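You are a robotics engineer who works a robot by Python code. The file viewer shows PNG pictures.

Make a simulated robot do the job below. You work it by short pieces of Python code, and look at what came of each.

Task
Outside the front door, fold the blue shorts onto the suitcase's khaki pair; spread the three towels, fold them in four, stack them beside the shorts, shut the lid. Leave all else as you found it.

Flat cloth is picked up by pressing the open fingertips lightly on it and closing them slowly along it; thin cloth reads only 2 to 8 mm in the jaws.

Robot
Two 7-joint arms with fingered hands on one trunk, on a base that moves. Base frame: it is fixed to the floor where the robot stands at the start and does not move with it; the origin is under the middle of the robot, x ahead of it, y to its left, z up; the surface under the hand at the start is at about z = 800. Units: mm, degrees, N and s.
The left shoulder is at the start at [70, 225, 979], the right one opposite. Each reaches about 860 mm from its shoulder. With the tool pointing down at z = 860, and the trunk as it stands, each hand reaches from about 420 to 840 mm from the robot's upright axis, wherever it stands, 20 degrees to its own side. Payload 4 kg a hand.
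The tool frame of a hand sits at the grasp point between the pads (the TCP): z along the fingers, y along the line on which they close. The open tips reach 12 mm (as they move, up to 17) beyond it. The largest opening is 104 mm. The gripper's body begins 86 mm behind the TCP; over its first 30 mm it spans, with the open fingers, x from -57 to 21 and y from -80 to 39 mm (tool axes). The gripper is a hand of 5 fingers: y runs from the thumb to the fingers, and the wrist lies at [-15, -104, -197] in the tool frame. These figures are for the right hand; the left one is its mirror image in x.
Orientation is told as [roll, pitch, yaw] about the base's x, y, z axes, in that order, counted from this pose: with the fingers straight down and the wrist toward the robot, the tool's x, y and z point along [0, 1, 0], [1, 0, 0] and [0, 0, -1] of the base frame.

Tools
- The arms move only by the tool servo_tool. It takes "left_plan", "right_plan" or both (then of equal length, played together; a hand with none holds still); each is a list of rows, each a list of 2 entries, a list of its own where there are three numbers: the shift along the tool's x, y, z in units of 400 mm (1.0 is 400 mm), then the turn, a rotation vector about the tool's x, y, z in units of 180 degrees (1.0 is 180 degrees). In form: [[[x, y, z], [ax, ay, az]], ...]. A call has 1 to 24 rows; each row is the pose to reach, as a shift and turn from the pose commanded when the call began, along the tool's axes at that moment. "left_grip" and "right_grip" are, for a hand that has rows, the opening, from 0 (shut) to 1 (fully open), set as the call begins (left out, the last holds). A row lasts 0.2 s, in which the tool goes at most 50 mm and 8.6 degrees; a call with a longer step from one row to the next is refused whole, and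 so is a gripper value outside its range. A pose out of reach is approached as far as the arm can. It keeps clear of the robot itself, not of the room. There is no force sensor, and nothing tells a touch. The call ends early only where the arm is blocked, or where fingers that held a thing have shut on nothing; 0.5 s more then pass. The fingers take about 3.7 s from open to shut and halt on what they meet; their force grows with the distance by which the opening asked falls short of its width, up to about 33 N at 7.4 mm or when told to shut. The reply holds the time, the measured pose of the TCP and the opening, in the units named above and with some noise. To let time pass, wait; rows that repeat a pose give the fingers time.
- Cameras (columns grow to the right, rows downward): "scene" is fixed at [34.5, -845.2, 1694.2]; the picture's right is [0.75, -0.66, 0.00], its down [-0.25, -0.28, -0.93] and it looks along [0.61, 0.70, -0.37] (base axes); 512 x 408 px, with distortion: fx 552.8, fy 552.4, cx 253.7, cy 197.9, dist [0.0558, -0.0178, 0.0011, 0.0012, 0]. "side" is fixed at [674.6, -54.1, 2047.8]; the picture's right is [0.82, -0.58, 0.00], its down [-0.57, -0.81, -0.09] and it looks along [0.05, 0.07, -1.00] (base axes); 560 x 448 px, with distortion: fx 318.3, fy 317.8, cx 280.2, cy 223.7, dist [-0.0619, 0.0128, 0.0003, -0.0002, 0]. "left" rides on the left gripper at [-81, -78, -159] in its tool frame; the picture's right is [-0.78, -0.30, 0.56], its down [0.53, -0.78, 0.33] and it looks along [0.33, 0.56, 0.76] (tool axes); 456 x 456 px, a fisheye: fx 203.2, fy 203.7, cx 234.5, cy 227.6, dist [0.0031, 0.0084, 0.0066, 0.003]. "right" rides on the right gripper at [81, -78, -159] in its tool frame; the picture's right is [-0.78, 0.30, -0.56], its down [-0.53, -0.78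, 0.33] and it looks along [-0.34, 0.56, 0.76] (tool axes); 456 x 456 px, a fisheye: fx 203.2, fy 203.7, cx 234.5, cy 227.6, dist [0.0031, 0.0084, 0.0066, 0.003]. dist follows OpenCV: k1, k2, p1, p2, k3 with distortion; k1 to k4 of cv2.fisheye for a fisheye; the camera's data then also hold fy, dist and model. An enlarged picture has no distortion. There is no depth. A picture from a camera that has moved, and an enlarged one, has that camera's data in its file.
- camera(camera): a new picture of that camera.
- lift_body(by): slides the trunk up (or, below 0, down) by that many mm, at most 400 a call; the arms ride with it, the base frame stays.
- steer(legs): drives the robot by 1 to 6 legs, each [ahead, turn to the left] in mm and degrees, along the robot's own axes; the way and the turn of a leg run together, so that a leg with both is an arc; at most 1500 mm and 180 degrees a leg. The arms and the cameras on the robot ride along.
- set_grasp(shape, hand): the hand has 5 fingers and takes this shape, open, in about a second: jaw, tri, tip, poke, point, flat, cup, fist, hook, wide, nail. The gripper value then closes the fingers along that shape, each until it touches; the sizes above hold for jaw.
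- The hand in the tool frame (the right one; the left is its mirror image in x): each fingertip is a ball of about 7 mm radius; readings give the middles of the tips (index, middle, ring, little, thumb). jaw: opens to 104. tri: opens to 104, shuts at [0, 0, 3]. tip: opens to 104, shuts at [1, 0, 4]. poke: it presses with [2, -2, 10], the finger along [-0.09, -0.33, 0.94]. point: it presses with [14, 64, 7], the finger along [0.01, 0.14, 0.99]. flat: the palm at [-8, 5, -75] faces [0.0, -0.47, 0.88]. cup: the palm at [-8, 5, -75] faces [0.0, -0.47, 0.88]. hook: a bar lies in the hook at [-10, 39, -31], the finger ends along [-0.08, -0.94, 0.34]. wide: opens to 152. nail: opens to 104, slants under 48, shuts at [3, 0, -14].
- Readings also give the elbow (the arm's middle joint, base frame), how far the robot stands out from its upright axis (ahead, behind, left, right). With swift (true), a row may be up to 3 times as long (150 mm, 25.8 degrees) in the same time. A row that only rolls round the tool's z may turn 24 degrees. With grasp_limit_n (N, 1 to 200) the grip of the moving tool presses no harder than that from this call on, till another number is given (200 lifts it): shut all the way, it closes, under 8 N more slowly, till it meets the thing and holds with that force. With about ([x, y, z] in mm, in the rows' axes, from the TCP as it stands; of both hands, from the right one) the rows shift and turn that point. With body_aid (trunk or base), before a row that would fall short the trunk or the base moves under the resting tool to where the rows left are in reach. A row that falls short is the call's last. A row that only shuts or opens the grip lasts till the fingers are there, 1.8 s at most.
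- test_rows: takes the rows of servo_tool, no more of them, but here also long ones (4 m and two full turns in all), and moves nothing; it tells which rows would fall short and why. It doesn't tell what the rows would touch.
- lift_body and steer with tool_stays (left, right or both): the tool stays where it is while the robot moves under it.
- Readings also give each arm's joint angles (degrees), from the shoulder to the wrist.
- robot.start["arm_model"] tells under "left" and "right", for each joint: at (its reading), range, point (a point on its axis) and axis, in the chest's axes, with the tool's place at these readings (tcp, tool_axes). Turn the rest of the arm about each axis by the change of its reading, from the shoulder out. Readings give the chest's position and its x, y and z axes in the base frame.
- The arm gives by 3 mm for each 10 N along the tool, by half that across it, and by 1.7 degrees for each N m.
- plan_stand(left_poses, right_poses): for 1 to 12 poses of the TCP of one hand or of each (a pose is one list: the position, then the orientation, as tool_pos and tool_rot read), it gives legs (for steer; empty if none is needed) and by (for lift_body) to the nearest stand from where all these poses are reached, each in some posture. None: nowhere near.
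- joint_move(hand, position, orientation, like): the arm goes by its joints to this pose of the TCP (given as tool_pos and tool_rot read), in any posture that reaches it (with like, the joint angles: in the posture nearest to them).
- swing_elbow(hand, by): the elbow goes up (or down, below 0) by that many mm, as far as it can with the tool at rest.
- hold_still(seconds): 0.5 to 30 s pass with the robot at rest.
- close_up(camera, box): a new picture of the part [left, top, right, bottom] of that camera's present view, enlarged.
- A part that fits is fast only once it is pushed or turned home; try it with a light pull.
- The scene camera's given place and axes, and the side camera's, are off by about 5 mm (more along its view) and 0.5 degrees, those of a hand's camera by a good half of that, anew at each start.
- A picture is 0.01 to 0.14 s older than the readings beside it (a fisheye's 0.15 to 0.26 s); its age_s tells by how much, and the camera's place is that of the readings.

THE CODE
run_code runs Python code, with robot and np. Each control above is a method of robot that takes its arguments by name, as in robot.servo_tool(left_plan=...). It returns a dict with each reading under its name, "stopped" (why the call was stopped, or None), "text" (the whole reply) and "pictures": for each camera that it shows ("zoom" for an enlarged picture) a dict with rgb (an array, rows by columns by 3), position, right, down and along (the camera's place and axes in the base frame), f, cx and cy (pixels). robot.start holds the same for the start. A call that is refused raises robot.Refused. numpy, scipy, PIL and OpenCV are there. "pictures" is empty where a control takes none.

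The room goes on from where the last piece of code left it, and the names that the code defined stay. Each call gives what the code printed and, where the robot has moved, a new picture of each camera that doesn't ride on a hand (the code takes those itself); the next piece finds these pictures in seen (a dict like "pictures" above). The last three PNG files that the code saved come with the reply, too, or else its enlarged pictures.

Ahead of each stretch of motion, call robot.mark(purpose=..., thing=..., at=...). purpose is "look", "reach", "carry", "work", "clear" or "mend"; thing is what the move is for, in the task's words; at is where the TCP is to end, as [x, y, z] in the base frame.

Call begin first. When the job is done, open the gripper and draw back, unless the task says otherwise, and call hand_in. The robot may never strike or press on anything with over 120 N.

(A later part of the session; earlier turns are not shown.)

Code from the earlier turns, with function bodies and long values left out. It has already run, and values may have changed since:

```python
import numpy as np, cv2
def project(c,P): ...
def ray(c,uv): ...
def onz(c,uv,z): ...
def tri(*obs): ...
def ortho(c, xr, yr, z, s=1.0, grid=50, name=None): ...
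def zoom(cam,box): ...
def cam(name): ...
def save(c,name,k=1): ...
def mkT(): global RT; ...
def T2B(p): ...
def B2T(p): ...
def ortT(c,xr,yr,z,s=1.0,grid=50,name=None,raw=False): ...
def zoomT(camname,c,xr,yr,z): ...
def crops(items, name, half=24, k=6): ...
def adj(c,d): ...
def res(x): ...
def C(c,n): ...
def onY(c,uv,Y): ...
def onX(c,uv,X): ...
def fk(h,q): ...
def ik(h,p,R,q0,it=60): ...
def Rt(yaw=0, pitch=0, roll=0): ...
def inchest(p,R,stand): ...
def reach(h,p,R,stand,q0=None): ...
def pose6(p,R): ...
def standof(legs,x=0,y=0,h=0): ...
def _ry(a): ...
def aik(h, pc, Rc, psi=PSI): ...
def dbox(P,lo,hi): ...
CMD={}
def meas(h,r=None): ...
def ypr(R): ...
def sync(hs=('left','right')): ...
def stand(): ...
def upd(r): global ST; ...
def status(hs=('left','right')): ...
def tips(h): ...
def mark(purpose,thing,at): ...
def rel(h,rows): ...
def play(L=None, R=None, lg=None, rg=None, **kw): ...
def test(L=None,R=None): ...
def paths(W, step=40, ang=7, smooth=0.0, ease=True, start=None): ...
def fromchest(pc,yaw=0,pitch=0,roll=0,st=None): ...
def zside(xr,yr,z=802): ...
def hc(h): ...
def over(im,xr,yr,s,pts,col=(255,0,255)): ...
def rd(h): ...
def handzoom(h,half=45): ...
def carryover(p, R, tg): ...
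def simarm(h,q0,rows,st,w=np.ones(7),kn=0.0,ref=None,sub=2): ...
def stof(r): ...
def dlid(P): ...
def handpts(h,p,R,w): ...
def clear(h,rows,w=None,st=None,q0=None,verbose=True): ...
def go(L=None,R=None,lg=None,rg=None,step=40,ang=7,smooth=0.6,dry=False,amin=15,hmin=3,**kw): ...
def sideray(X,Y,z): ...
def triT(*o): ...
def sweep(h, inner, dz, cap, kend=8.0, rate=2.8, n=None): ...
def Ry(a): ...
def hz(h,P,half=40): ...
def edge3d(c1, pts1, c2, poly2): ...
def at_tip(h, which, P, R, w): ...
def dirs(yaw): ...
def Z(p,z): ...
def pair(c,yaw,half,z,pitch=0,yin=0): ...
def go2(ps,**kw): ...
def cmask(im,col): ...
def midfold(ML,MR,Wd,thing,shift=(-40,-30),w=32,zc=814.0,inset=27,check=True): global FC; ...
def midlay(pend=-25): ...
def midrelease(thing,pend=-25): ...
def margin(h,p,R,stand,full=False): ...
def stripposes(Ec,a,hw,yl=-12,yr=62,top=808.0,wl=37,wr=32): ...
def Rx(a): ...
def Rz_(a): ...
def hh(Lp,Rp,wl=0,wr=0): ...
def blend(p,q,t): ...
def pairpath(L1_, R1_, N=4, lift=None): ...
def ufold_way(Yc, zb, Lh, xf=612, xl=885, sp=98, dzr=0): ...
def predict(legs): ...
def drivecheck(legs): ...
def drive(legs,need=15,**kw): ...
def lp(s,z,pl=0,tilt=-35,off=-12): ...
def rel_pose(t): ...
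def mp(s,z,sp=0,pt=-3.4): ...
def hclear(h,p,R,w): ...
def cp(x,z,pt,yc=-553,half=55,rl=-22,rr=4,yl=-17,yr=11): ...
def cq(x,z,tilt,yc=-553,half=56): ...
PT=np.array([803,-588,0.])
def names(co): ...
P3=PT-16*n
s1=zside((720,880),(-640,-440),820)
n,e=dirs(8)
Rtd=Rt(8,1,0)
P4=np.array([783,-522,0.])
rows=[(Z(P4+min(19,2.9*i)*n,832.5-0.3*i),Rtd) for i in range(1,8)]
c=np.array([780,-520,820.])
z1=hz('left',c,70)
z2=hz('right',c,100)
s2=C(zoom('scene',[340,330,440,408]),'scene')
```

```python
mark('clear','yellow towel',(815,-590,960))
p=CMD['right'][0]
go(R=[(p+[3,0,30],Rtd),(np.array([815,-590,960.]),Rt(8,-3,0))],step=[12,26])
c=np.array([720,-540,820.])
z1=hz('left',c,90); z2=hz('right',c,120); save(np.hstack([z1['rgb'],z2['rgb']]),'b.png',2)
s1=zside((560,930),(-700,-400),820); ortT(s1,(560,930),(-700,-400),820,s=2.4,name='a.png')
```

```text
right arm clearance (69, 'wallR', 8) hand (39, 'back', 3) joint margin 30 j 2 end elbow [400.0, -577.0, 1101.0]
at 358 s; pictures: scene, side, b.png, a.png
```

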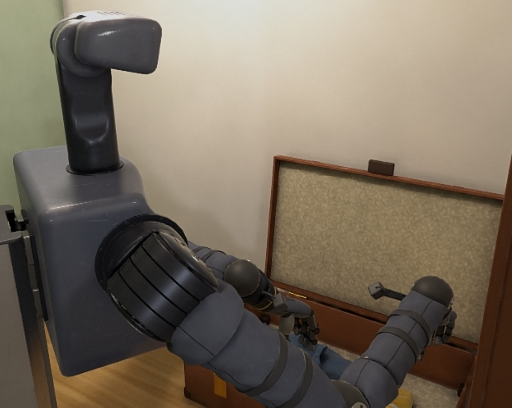

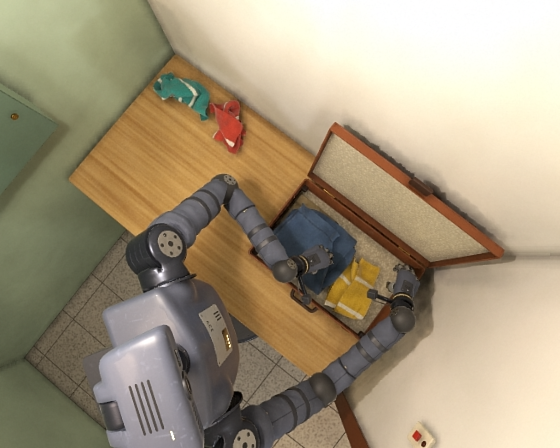

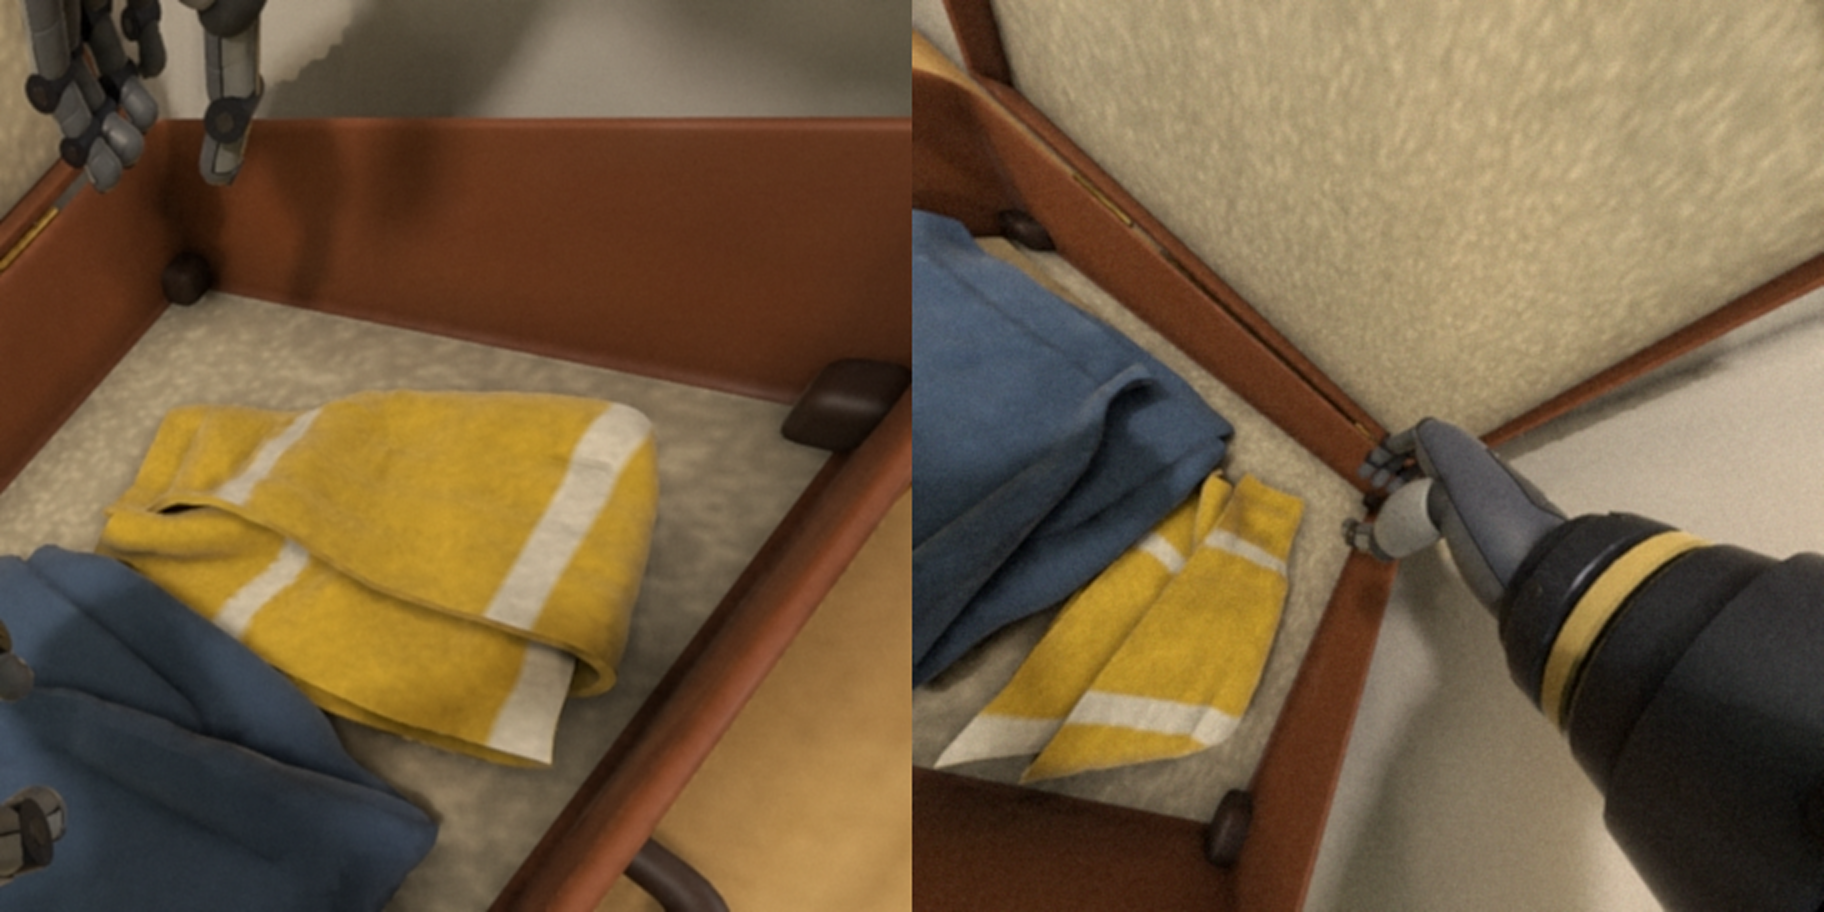

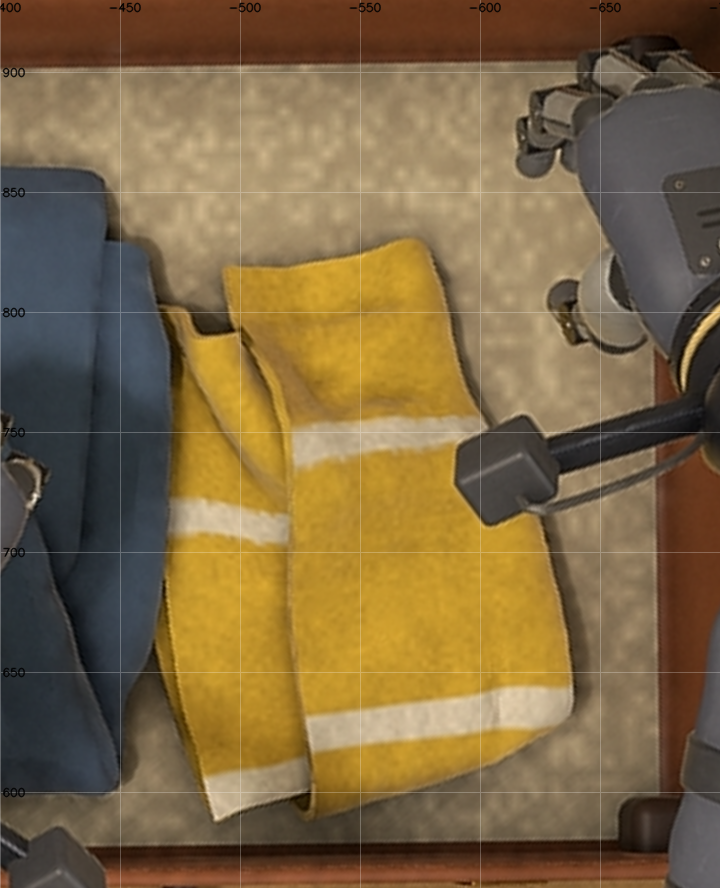

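```python
s1=zside((800,1025),(120,400),820); ortT(s1,(800,1025),(120,400),815,s=3.5,name='a.png',grid=25)
s3=zside((800,1025),(320,640),820); ortT(s3,(800,1025),(320,640),815,s=3.2,name='b.png',grid=25)
s2=C(zoom('scene',[100,235,190,305]),'scene'); save(s2,'c.png',2)
```

```text
at 358 s; pictures: a.png, b.png, c.png
```

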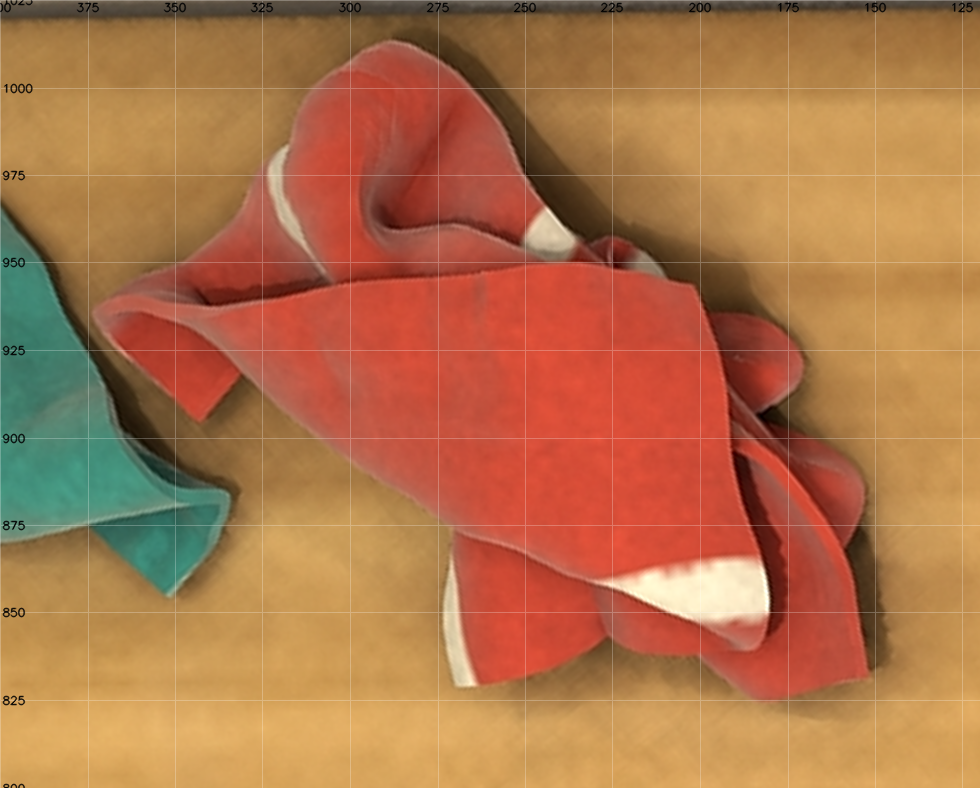

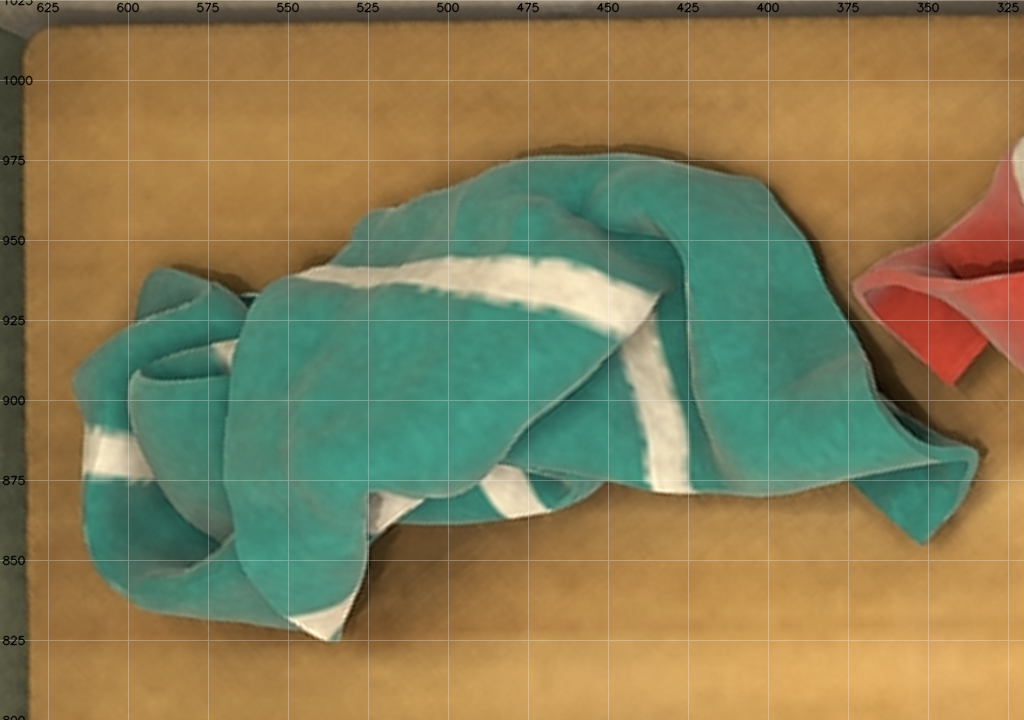

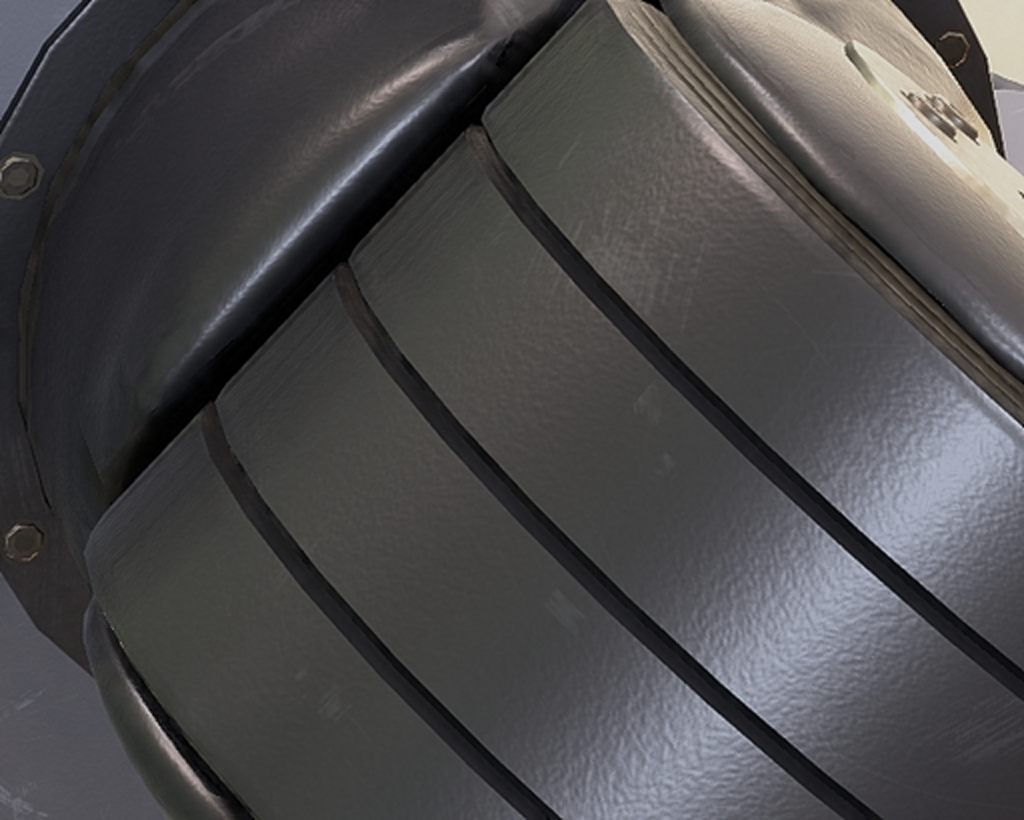

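```python
def mpair(ps,st): return min(min(margin('left',*p[0],st),margin('right',*p[1],st)) for p in ps)
def secpair(F,al,z,wd=135,tw=16):
    n,e=dirs(al); F=Z(F,z); return (F-(wd-23)*e,Rt(al-tw,-3.4,-12)),(F-22*e,Rt(al+tw,-3.4,12))
Mc=np.array([590,160,0.]); n0,e0=dirs(58); n1,e1=dirs(72); F1=np.array([560,75,0.])
spread=[pair(Mc+130*n0,58,165,1045,0),pair(Mc-100*n0,58,165,816,15),pair(Mc,58,165,815)]
first=[pair(F1+130*n1,72,165,935,-12,0),pair(F1+16*n1,72,165,826,-25)]
sec=[secpair(F1,-18,816),secpair(F1,-18,1030)]
for B in ((200,-195),(170,-170),(230,-230),(150,-200),(140,-120)):
    for zc in (1250,1340):
        print(B,zc,[(hd,round(mpair(spread,(*B,hd,zc))),round(mpair(first,(*B,hd,zc))),round(mpair(sec,(*B,hd,zc)))) for hd in (15,25,35,45,55)])
```

```text
(200, -195) 1250 [(15, -99, -1, -3), (25, 8, -1, 7), (35, 19, -1, 15), (45, 26, -1, 15), (55, 30, -1, 9)]
(200, -195) 1340 [(15, -99, -1, -3), (25, 7, -1, 6), (35, 26, -1, 15), (45, 30, -1, 9), (55, 30, -1, -99)]
(170, -170) 1250 [(15, -99, -1, 4), (25, 12, -1, 13), (35, 22, -1, 20), (45, 29, -1, 17), (55, 28, -1, 1)]
(170, -170) 1340 [(15, -99, -1, 2), (25, 10, -1, 12), (35, 29, -1, 20), (45, 30, -1, 4), (55, 26, -1, -99)]
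(230, -230) 1250 [(15, -99, -1, -11), (25, 2, -1, 0), (35, 17, -1, 9), (45, 24, -1, 15), (55, 30, -1, 10)]
(230, -230) 1340 [(15, -99, -3, -12), (25, 0, -1, -2), (35, 19, -1, 8), (45, 30, -1, 11), (55, 30, -1, -99)]
(150, -200) 1250 [(15, -99, -1, 0), (25, -99, -1, 11), (35, 20, -1, 20), (45, 30, -1, 11), (55, 24, -1, -99)]
(150, -200) 1340 [(15, -99, -99, -4), (25, -99, -1, 7), (35, 16, -1, 8), (45, 30, -1, -99), (55, 23, -1, -99)]
(140, -120) 1250 [(15, -4, -1, 14), (25, 19, -1, 21), (35, 26, -1, 20), (45, 30, -1, 11), (55, 20, -1, -6)]
(140, -120) 1340 [(15, -99, -1, 11), (25, 18, -1, 21), (35, 25, -1, 19), (45, 29, -1, 0), (55, 18, -1, -99)]
at 358 s; pictures: none, as the robot has not moved
```

```python
legs=[[-45,60]]; S1=predict(legs); S1=(S1[0],S1[1],S1[2],1260); print(np.round(S1))
print(margin('right',np.array([918,186,865.]),Rt(60,-15,0),S1,True), margin('right',np.array([918,186,865.]),Rt(75,-15,0),S1,True))
# poses wanted after the turn (trunk still high; it sinks afterwards)
Sh=(S1[0],S1[1],S1[2],stand()[3])
Lt=(np.array([600,260,1060.]),Rt(5,-15,0)); Rt_=(np.array([760,20,1060.]),Rt(55,-15,0))
cl=carryover(*Lt,Sh); cr=carryover(*Rt_,Sh); print(cl[0].round(),ypr(cl[1]),cr[0].round(),ypr(cr[1]))
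mark('reach','red towel',(918,186,865))
go(L=[cl],R=[cr],lg=34,rg=50,step=36); 
drive(legs); status()
c=np.array([900,240,830.])
z1=hz('left',c,50); z2=hz('right',c,50); save(np.hstack([z1['rgb'],z2['rgb']]),'b.png',2)
s2=C(zoom('scene',[120,240,190,305]),'scene'); save(s2,'c.png',2)
```

```text
[ 251. -179.   31. 1260.]
(9.9, {'q': [54.0, 1.0, -40.0, 36.0, 44.0, -32.0, -14.0], 'psi': 35, 'ok': [10.0, 135.0], 'E': [660.0, -189.0, 1080.0], 'd': 621, 'cm': 125, 'rm': 103}) (-99, None)
[ 849. -262. 1060.] [-55. -15.   0.] [ 721. -520. 1060.] [ -5. -15.  -0.]
left arm clearance (147, 'lid', 7) hand (45, 'lid', 7) joint margin 19 j 4 end elbow [717.0, 176.0, 1246.0]
right arm clearance (76, 'wallR', 0) hand (71, 'lid', 0) joint margin 26 j 4 end elbow [312.0, -557.0, 1051.0]
drive ends [251.0, -179.0, 31.0, 1339.0] clearance {'left': (44, 0, np.float64(0.1)), 'right': (82, 0, np.float64(0.6))}
t 363.6 stand [250.7, -178.9, 31.0, 1338.8]
  left [597.4, 263.0, 1059.6] [5.3, -15.0, -0.2] err [0.0, 0.0, 0.0] w 34.7 elbow [151.0, 363.0, 1244.0] q [50, 65, -65, 121, 38, -43, 42]
  right [757.0, 25.0, 1058.9] [55.7, -14.9, 0.0] err [0.0, 0.0, 0.0] w 49.0 elbow [589.0, -350.0, 1051.0] q [21, 18, -26, 118, 20, -76, 12]
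at 364 s; pictures: scene, side, b.png, c.png
```

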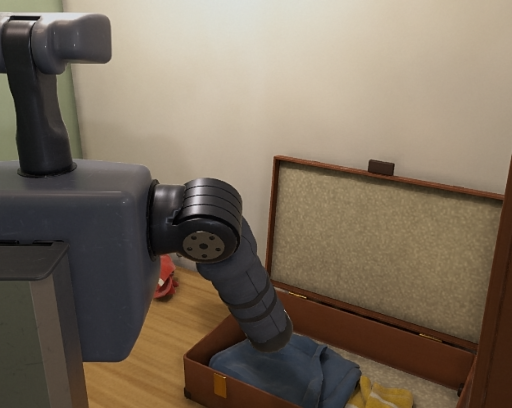

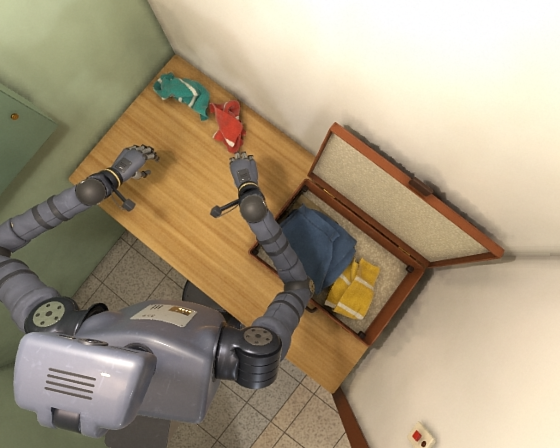

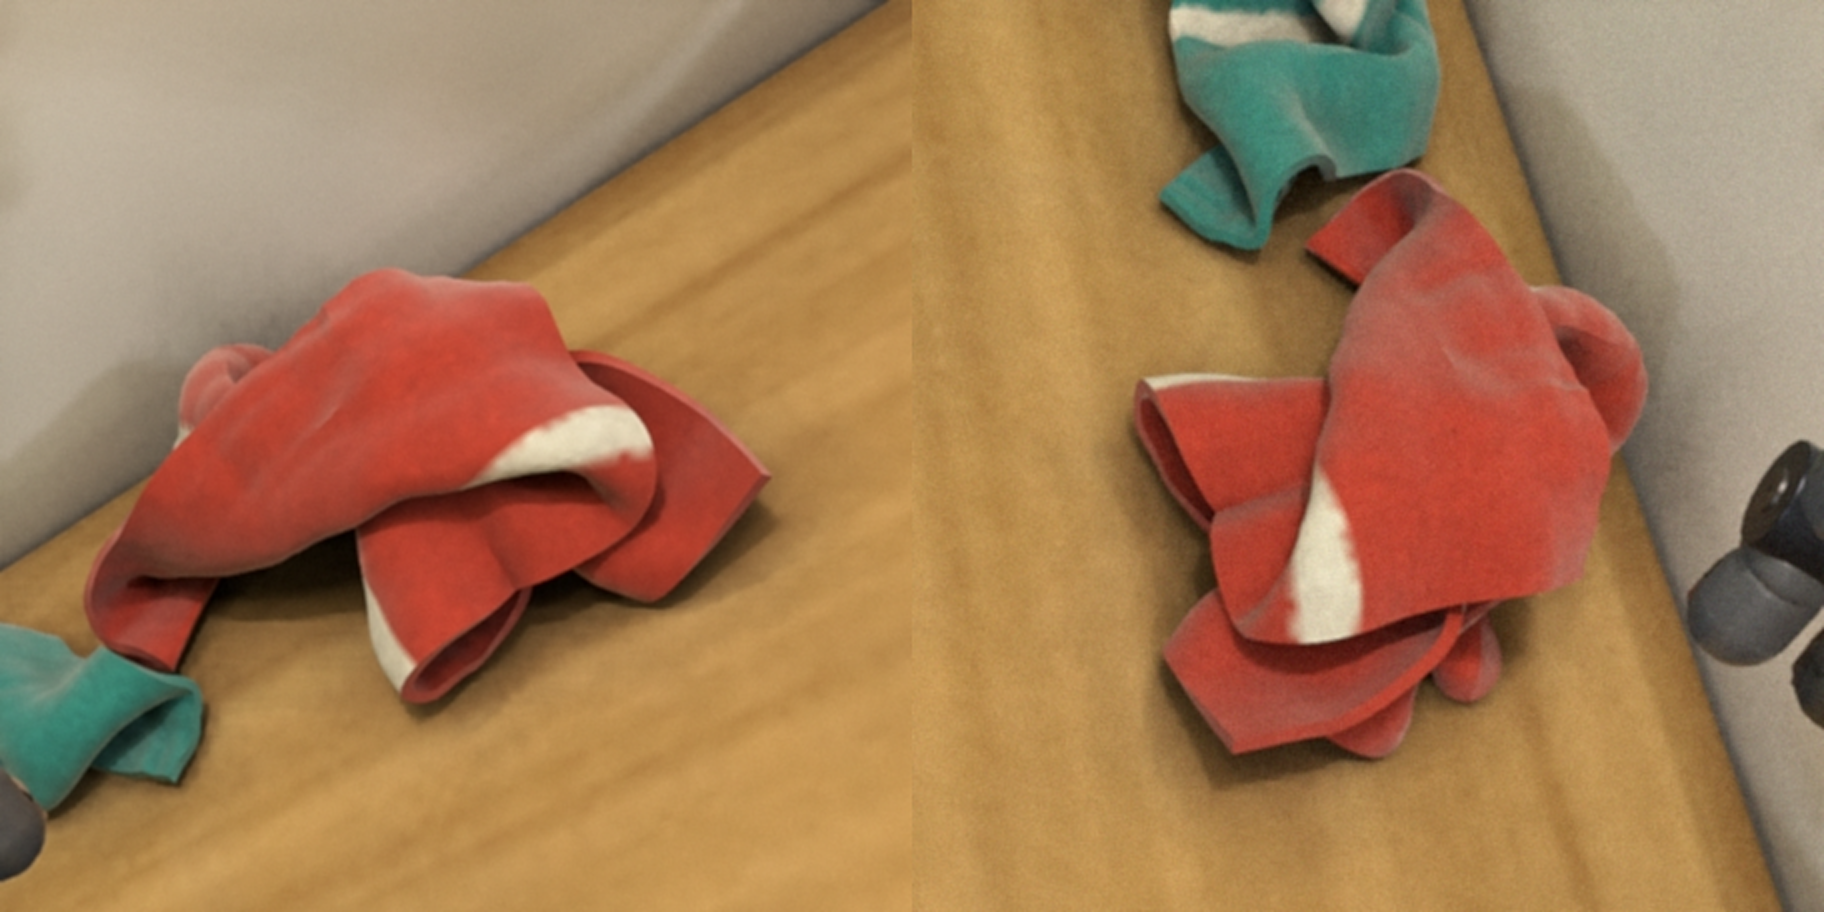

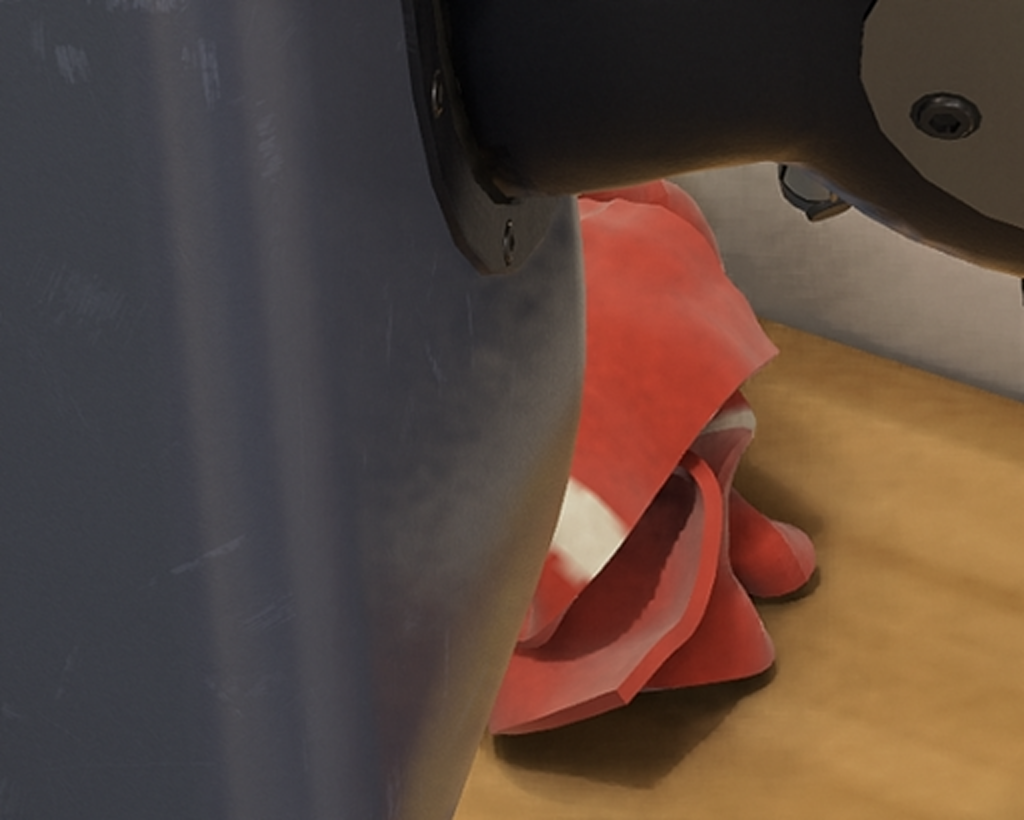

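```python
print('corner',triT((z1,(270,145)),(z2,(335.5,290)),(s2,(389,176))))
print('stripe far edge end',triT((z1,(314,205)),(z2,(224,315)),(s2,(314,265))))
print('stripe near edge end',triT((z2,(192,322)),(s2,(292,292))))
print('low corner',triT((z1,(385,238)),(z2,(161,376)),(s2,(313,351))))
print('low bend',triT((z1,(328,301)),(z2,(126,329))))
print('left corner',triT((z1,(88,335)),(z2,(197,123))))
print('mid stripe loop',triT((z1,(205,348)),(z2,(116,192))))
print('green corner',triT((z1,(89,391)),(z2,(124,99))))
s1=zside((800,1025),(120,400),820); ortT(s1,(800,1025),(120,400),870,s=3.5,name='a.png',grid=25)
```

```text
corner (array([919. , 176.7, 865.1]), array([5.6, 4.1, 1.6]))
stripe far edge end (array([857.6, 170.9, 850.5]), array([1.4, 1.2, 0.2]))
stripe near edge end (array([841.1, 170.3, 843.7]), array([0.7, 0.7]))
low corner (array([828.9, 148.2, 827.1]), array([2.7, 2.1, 0.7]))
low bend (array([829. , 190. , 802.1]), array([3.1, 3.1]))
left corner (array([903.3, 345.3, 808.4]), array([1.3, 1.3]))
mid stripe loop (array([825.6, 264.7, 823.3]), array([0.5, 0.5]))
green corner (array([853.2, 353.6, 808.5]), array([1.4, 1.4]))
at 364 s; pictures: a.png
```

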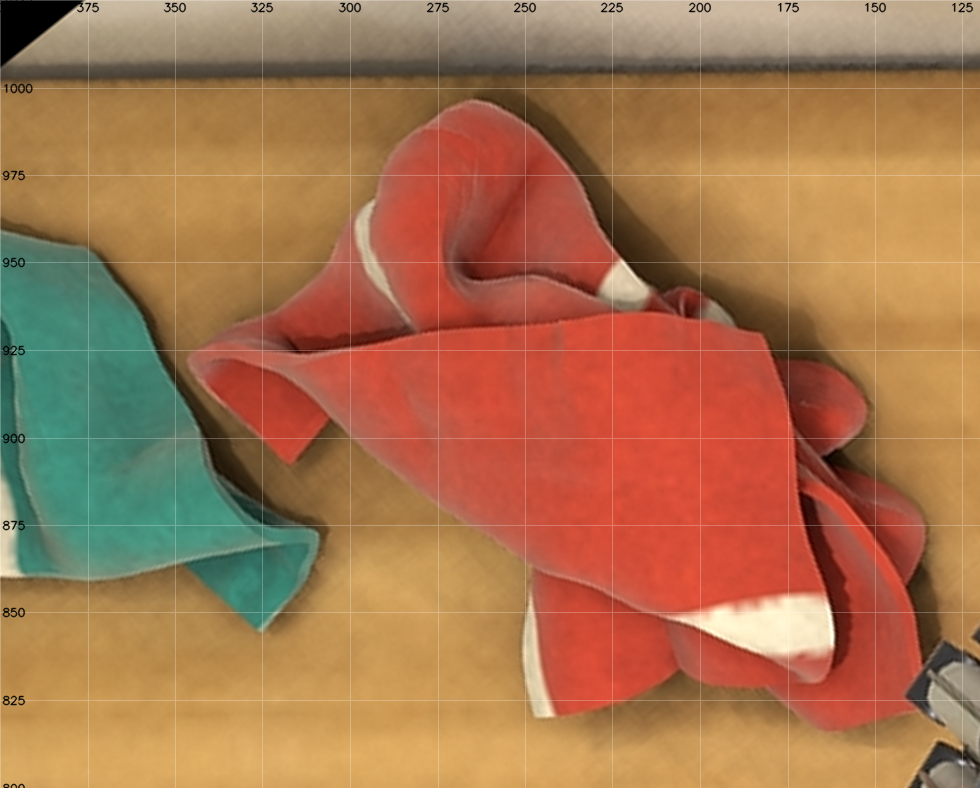

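```python
print('corner',triT((z2,(335.5,290)),(s2,(389,176))))
uv=project(s1,T2B([929,182,870.])); print(triT((z2,(335.5,290)),(s2,(389,176)),(s1,tuple(uv))))
Rg=Rt(70,-45,0); G=np.array([908,198,868.])
st=stand(); 
for zc in (1240,1270): print(margin('right',G,Rg,(st[0],st[1],st[2],zc),True))
pre=G-Rg[:,2]*60+[0,0,25]; print(pre)
dz=90
go(R=[(pre+[0,0,dz],Rg)],rg=34,step=25,dry=True)
```

```text
corner (array([932.2, 186.9, 856.6]), array([1. , 0.9]))
(array([932.2, 186.8, 856.8]), array([0.9, 0.9, 0.2]))
(12.2, {'q': [58.0, 13.0, -83.0, 39.0, -143.0, -19.0, -150.0], 'psi': 80, 'ok': [0.0, 135.0], 'E': [692.0, -239.0, 1068.0], 'd': 617, 'cm': 157, 'rm': 37})
(4.5, {'q': [45.0, -5.0, -5.0, 27.0, 104.0, -33.0, -112.0], 'psi': 0, 'ok': [-5.0, 135.0], 'E': [622.0, -184.0, 1050.0], 'd': 632, 'cm': 88, 'rm': 38})
[893.48931424 158.13221854 935.42640687]
right arm clearance (88, 'front', 0) hand (78, 'wallB', 8) joint margin 28 j 4 end elbow [663.0, -306.0, 1110.0]
ok 9 rows
at 364 s; pictures: scene, side
```

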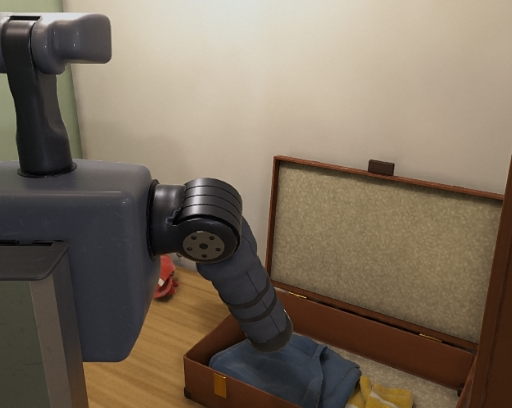

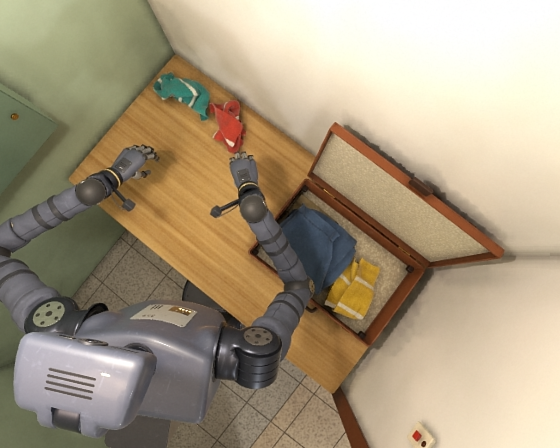

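```python
Rg=Rt(62,-42,0); G=np.array([912,203,862.]); n,e=dirs(62)
pre=G-55*n+[0,0,30]; dz=100
go(L=[(CMD['left'][0]+[40,10,40],Rt(0,-15,0))],R=[(pre+[0,0,dz],Rg)],rg=36,step=25)
st=stand(); st2=(st[0],st[1],st[2],st[3]-dz)
a_,b_,_=clear('right',[(pre,Rg),(G,Rg)],st=st2)
if a_>15 and b_>5:
    upd(robot.lift_body(by=-dz)); sync(); status()
z1=hz('left',G,35); z2=hz('right',G,60); save(np.hstack([z1['rgb'],z2['rgb']]),'b.png',2)
s2=C(zoom('scene',[140,240,200,305]),'scene'); save(s2,'c.png',2)
```

```text
left arm clearance (109, 'box', 8) hand (204, 'box', 8) joint margin 23 j 4 end elbow [186.0, 369.0, 1254.0]
right arm clearance (86, 'front', 1) hand (87, 'wallB', 8) joint margin 28 j 4 end elbow [637.0, -301.0, 1086.0]
right arm clearance (11, 'cleft', 0) hand (53, 'table', 1) joint margin 35 j 2 end elbow [677.0, -241.0, 1046.0]
at 366 s; pictures: scene, side, b.png, c.png
```

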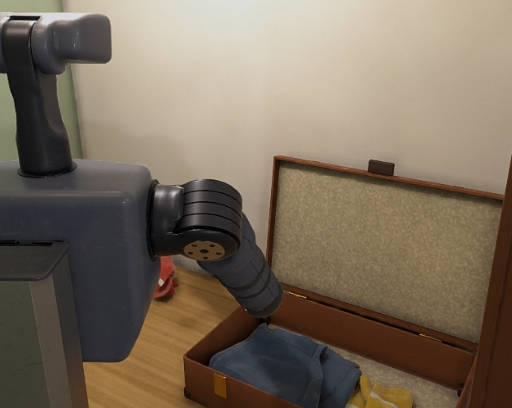

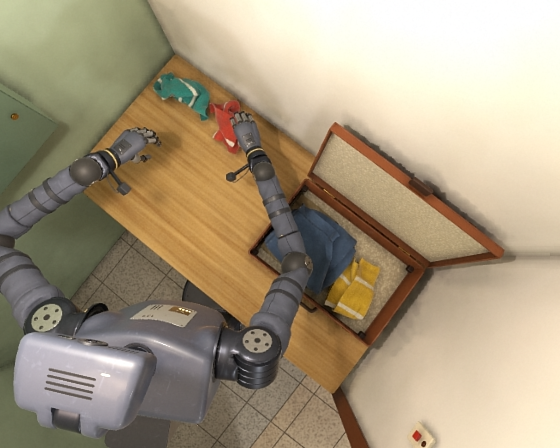

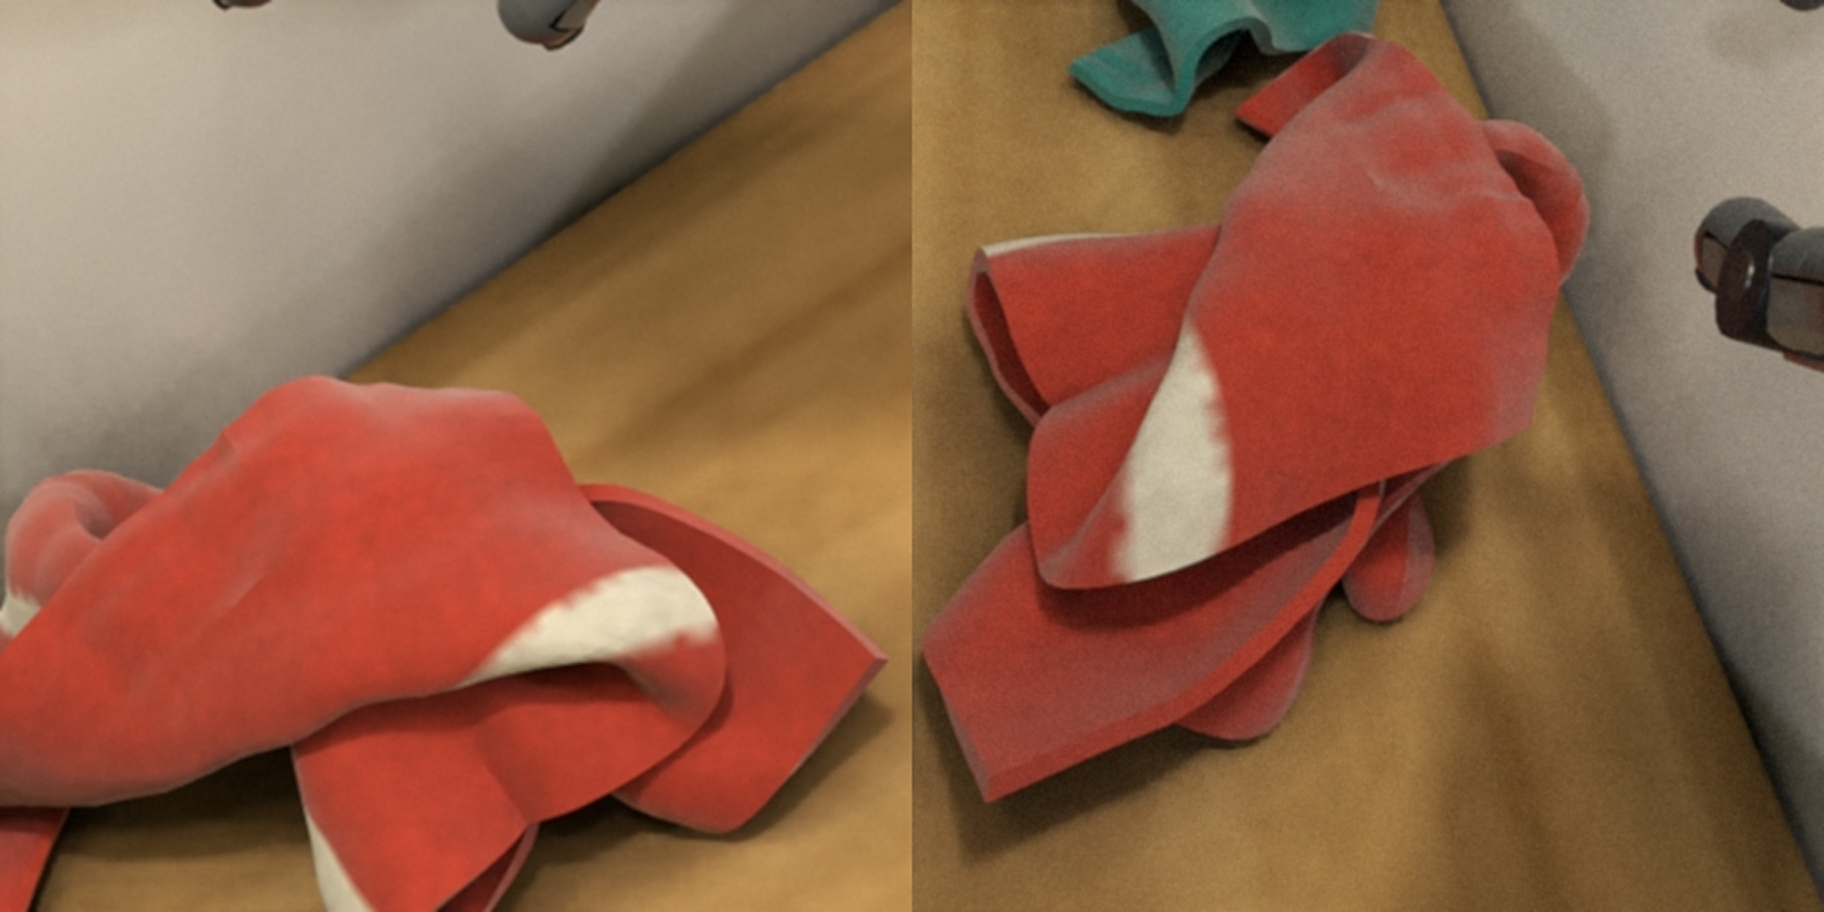

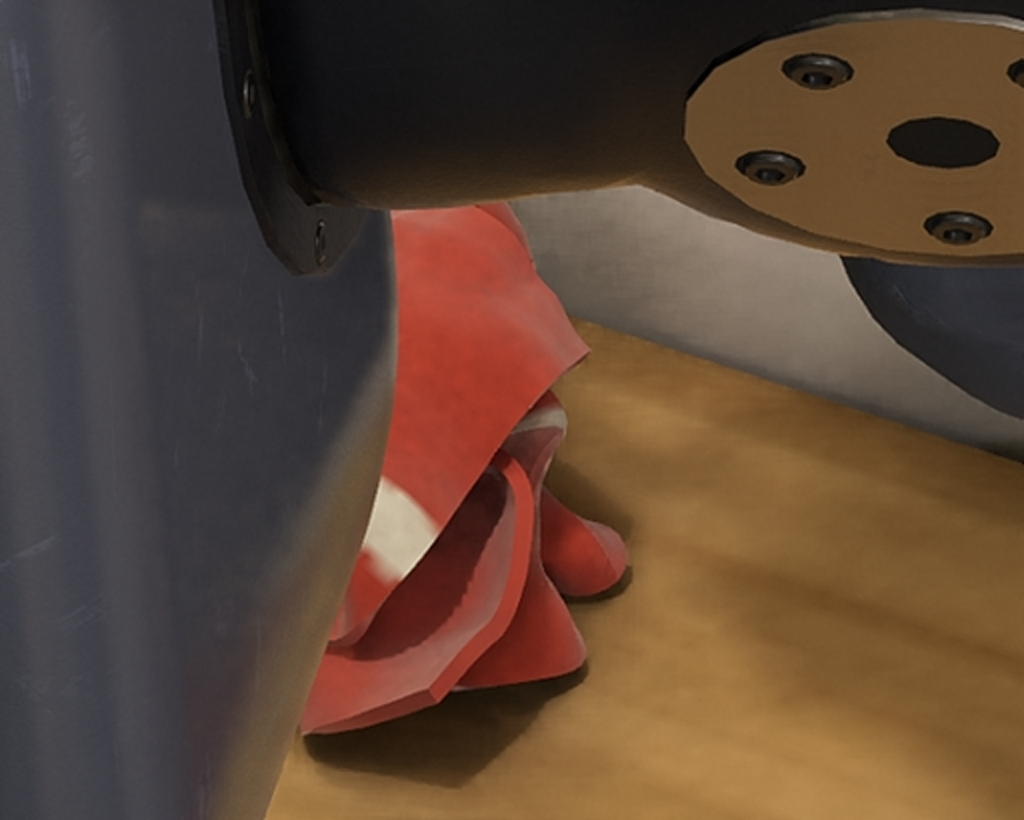

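```python
print('corner',triT((z2,(310,213)),(s2,(294,176))))
print('short edge kink',triT((z2,(324,141)),(s2,(267,132))))
print('under-flap crossing',triT((z2,(236,241)),(s2,(250,225))))
print('edge leaves support',triT((z2,(266,231)),(s2,(274,196))))
upd(robot.swing_elbow(hand='right',by=70)); sync()
st=stand(); st2=(st[0],st[1],st[2],st[3]-dz)
a_,b_,_=clear('right',[(CMD['right'][0]-[0,0,dz],Rg),(G,Rg)],st=st2)
if a_>15 and b_>5:
    upd(robot.lift_body(by=-dz)); sync(); status()
z1=hz('left',G,35); z2=hz('right',G,60); save(np.hstack([z1['rgb'],z2['rgb']]),'b.png',2)
```

```text
corner (array([927.2, 183.9, 859.4]), array([1.1, 1. ]))
short edge kink (array([982.6, 251.2, 836.9]), array([2.5, 2.5]))
under-flap crossing (array([886.3, 176.1, 855.2]), array([0.9, 0.9]))
edge leaves support (array([893.3, 169.3, 868.8]), array([2.1, 2.1]))
right arm clearance (15, 'cleft', 1) hand (53, 'table', 1) joint margin 29 j 2 end elbow [641.0, -230.0, 1011.0]
at 368 s; pictures: scene, side, b.png
```

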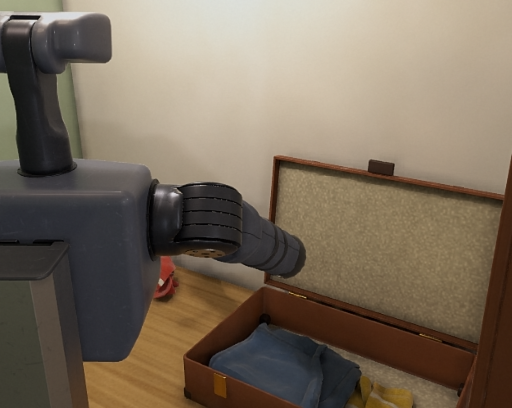

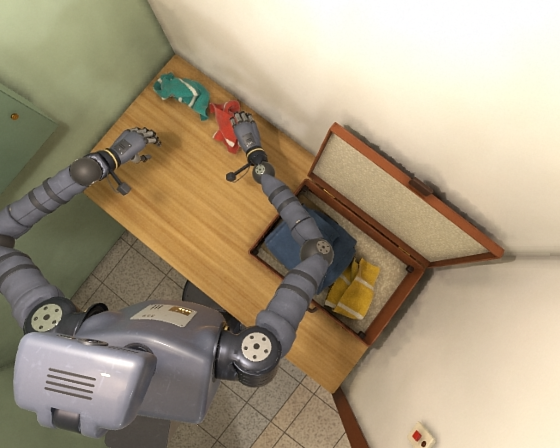

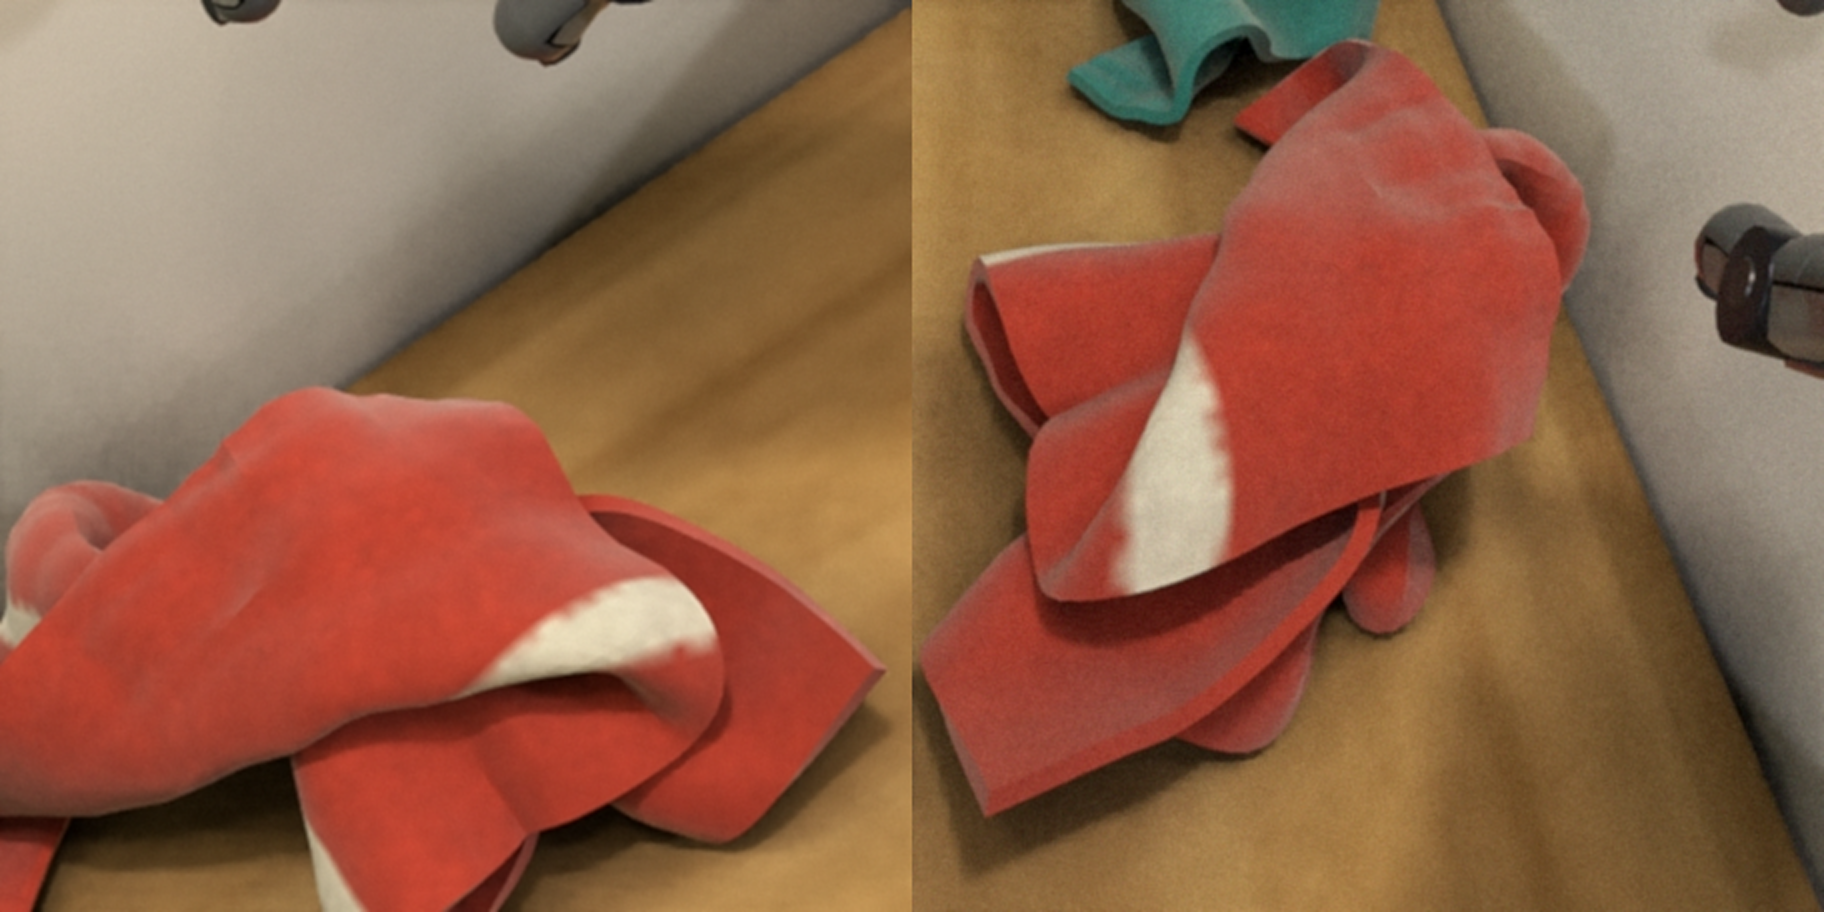

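```python
status(('right',))
G=np.array([917,200,863.]); Rg=Rt(62,-40,0)
p0=CMD['right'][0]-[0,0,dz]; R0_=CMD['right'][1]
rows=paths({'right':[(G-38*n+[0,0,4],Rg),(G,Rg)]},6,3,0.5,start={'right':(p0,R0_)})['right']
clear('right',[(p0,R0_)]+rows,st=st2)
print(margin('right',G,Rg,st2,True))
```

```text
t 368.3 stand [250.9, -179.0, 31.0, 1339.3]
  right [886.7, 154.1, 991.7] [62.0, -41.9, 0.0] err [0.0, 0.0, 0.0] w 35.3 elbow [698.0, -319.0, 1151.0] q [51, 26, -73, 69, -43, -11, 103]
right arm clearance (21, 'cleft', 6) hand (56, 'table', 13) joint margin 32 j 2 end elbow [660.0, -235.0, 1029.0]
(11.4, {'q': [52.0, 11.0, -64.0, 44.0, -151.0, -3.0, -157.0], 'psi': 60, 'ok': [5.0, 100.0], 'E': [675.0, -239.0, 1044.0], 'd': 609, 'cm': 140, 'rm': 34})
at 368 s; pictures: none, as the robot has not moved
```

```python
Rg=Rt(69,-35,0); n,e=dirs(69); Tb=np.array([913,196,849.])
G=at_tip('right','thumb',Tb,Rg,36); print(G)
upd(robot.lift_body(by=-dz)); sync(); status(('right',))
go(R=[(G-30*n+[0,0,3],Rg),(G-16*n,Rg)],step=[10,7]); status(('right',))
z1=hz('left',Tb,28); z2=hz('right',Tb,45); save(np.hstack([z1['rgb'],z2['rgb']]),'b.png',2)
s2=C(zoom('scene',[140,240,200,305]),'scene'); save(s2,'c.png',2)
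```

```text
[919.86907065 213.89454083 866.08365526]
t 370.1 stand [250.5, -179.3, 31.0, 1239.2]
  right [886.5, 154.0, 893.1] [61.9, -41.9, -0.0] err [0.0, 0.0, 0.0] w 35.3 elbow [699.0, -319.0, 1052.0] q [51, 26, -73, 69, -42, -11, 103]
right arm clearance (33, 'cleft', 0) hand (55, 'wallB', 7) joint margin 34 j 2 end elbow [688.0, -234.0, 1065.0]
t 372.1 stand [250.9, -179.1, 31.0, 1239.1]
  right [914.6, 199.1, 865.4] [69.1, -35.3, -0.2] err [0.5, 0.2, -0.7] w 35.3 elbow [687.0, -233.0, 1063.0] q [56, 11, -68, 40, -42, 10, 96]
at 372 s; pictures: scene, side, b.png, c.png
```

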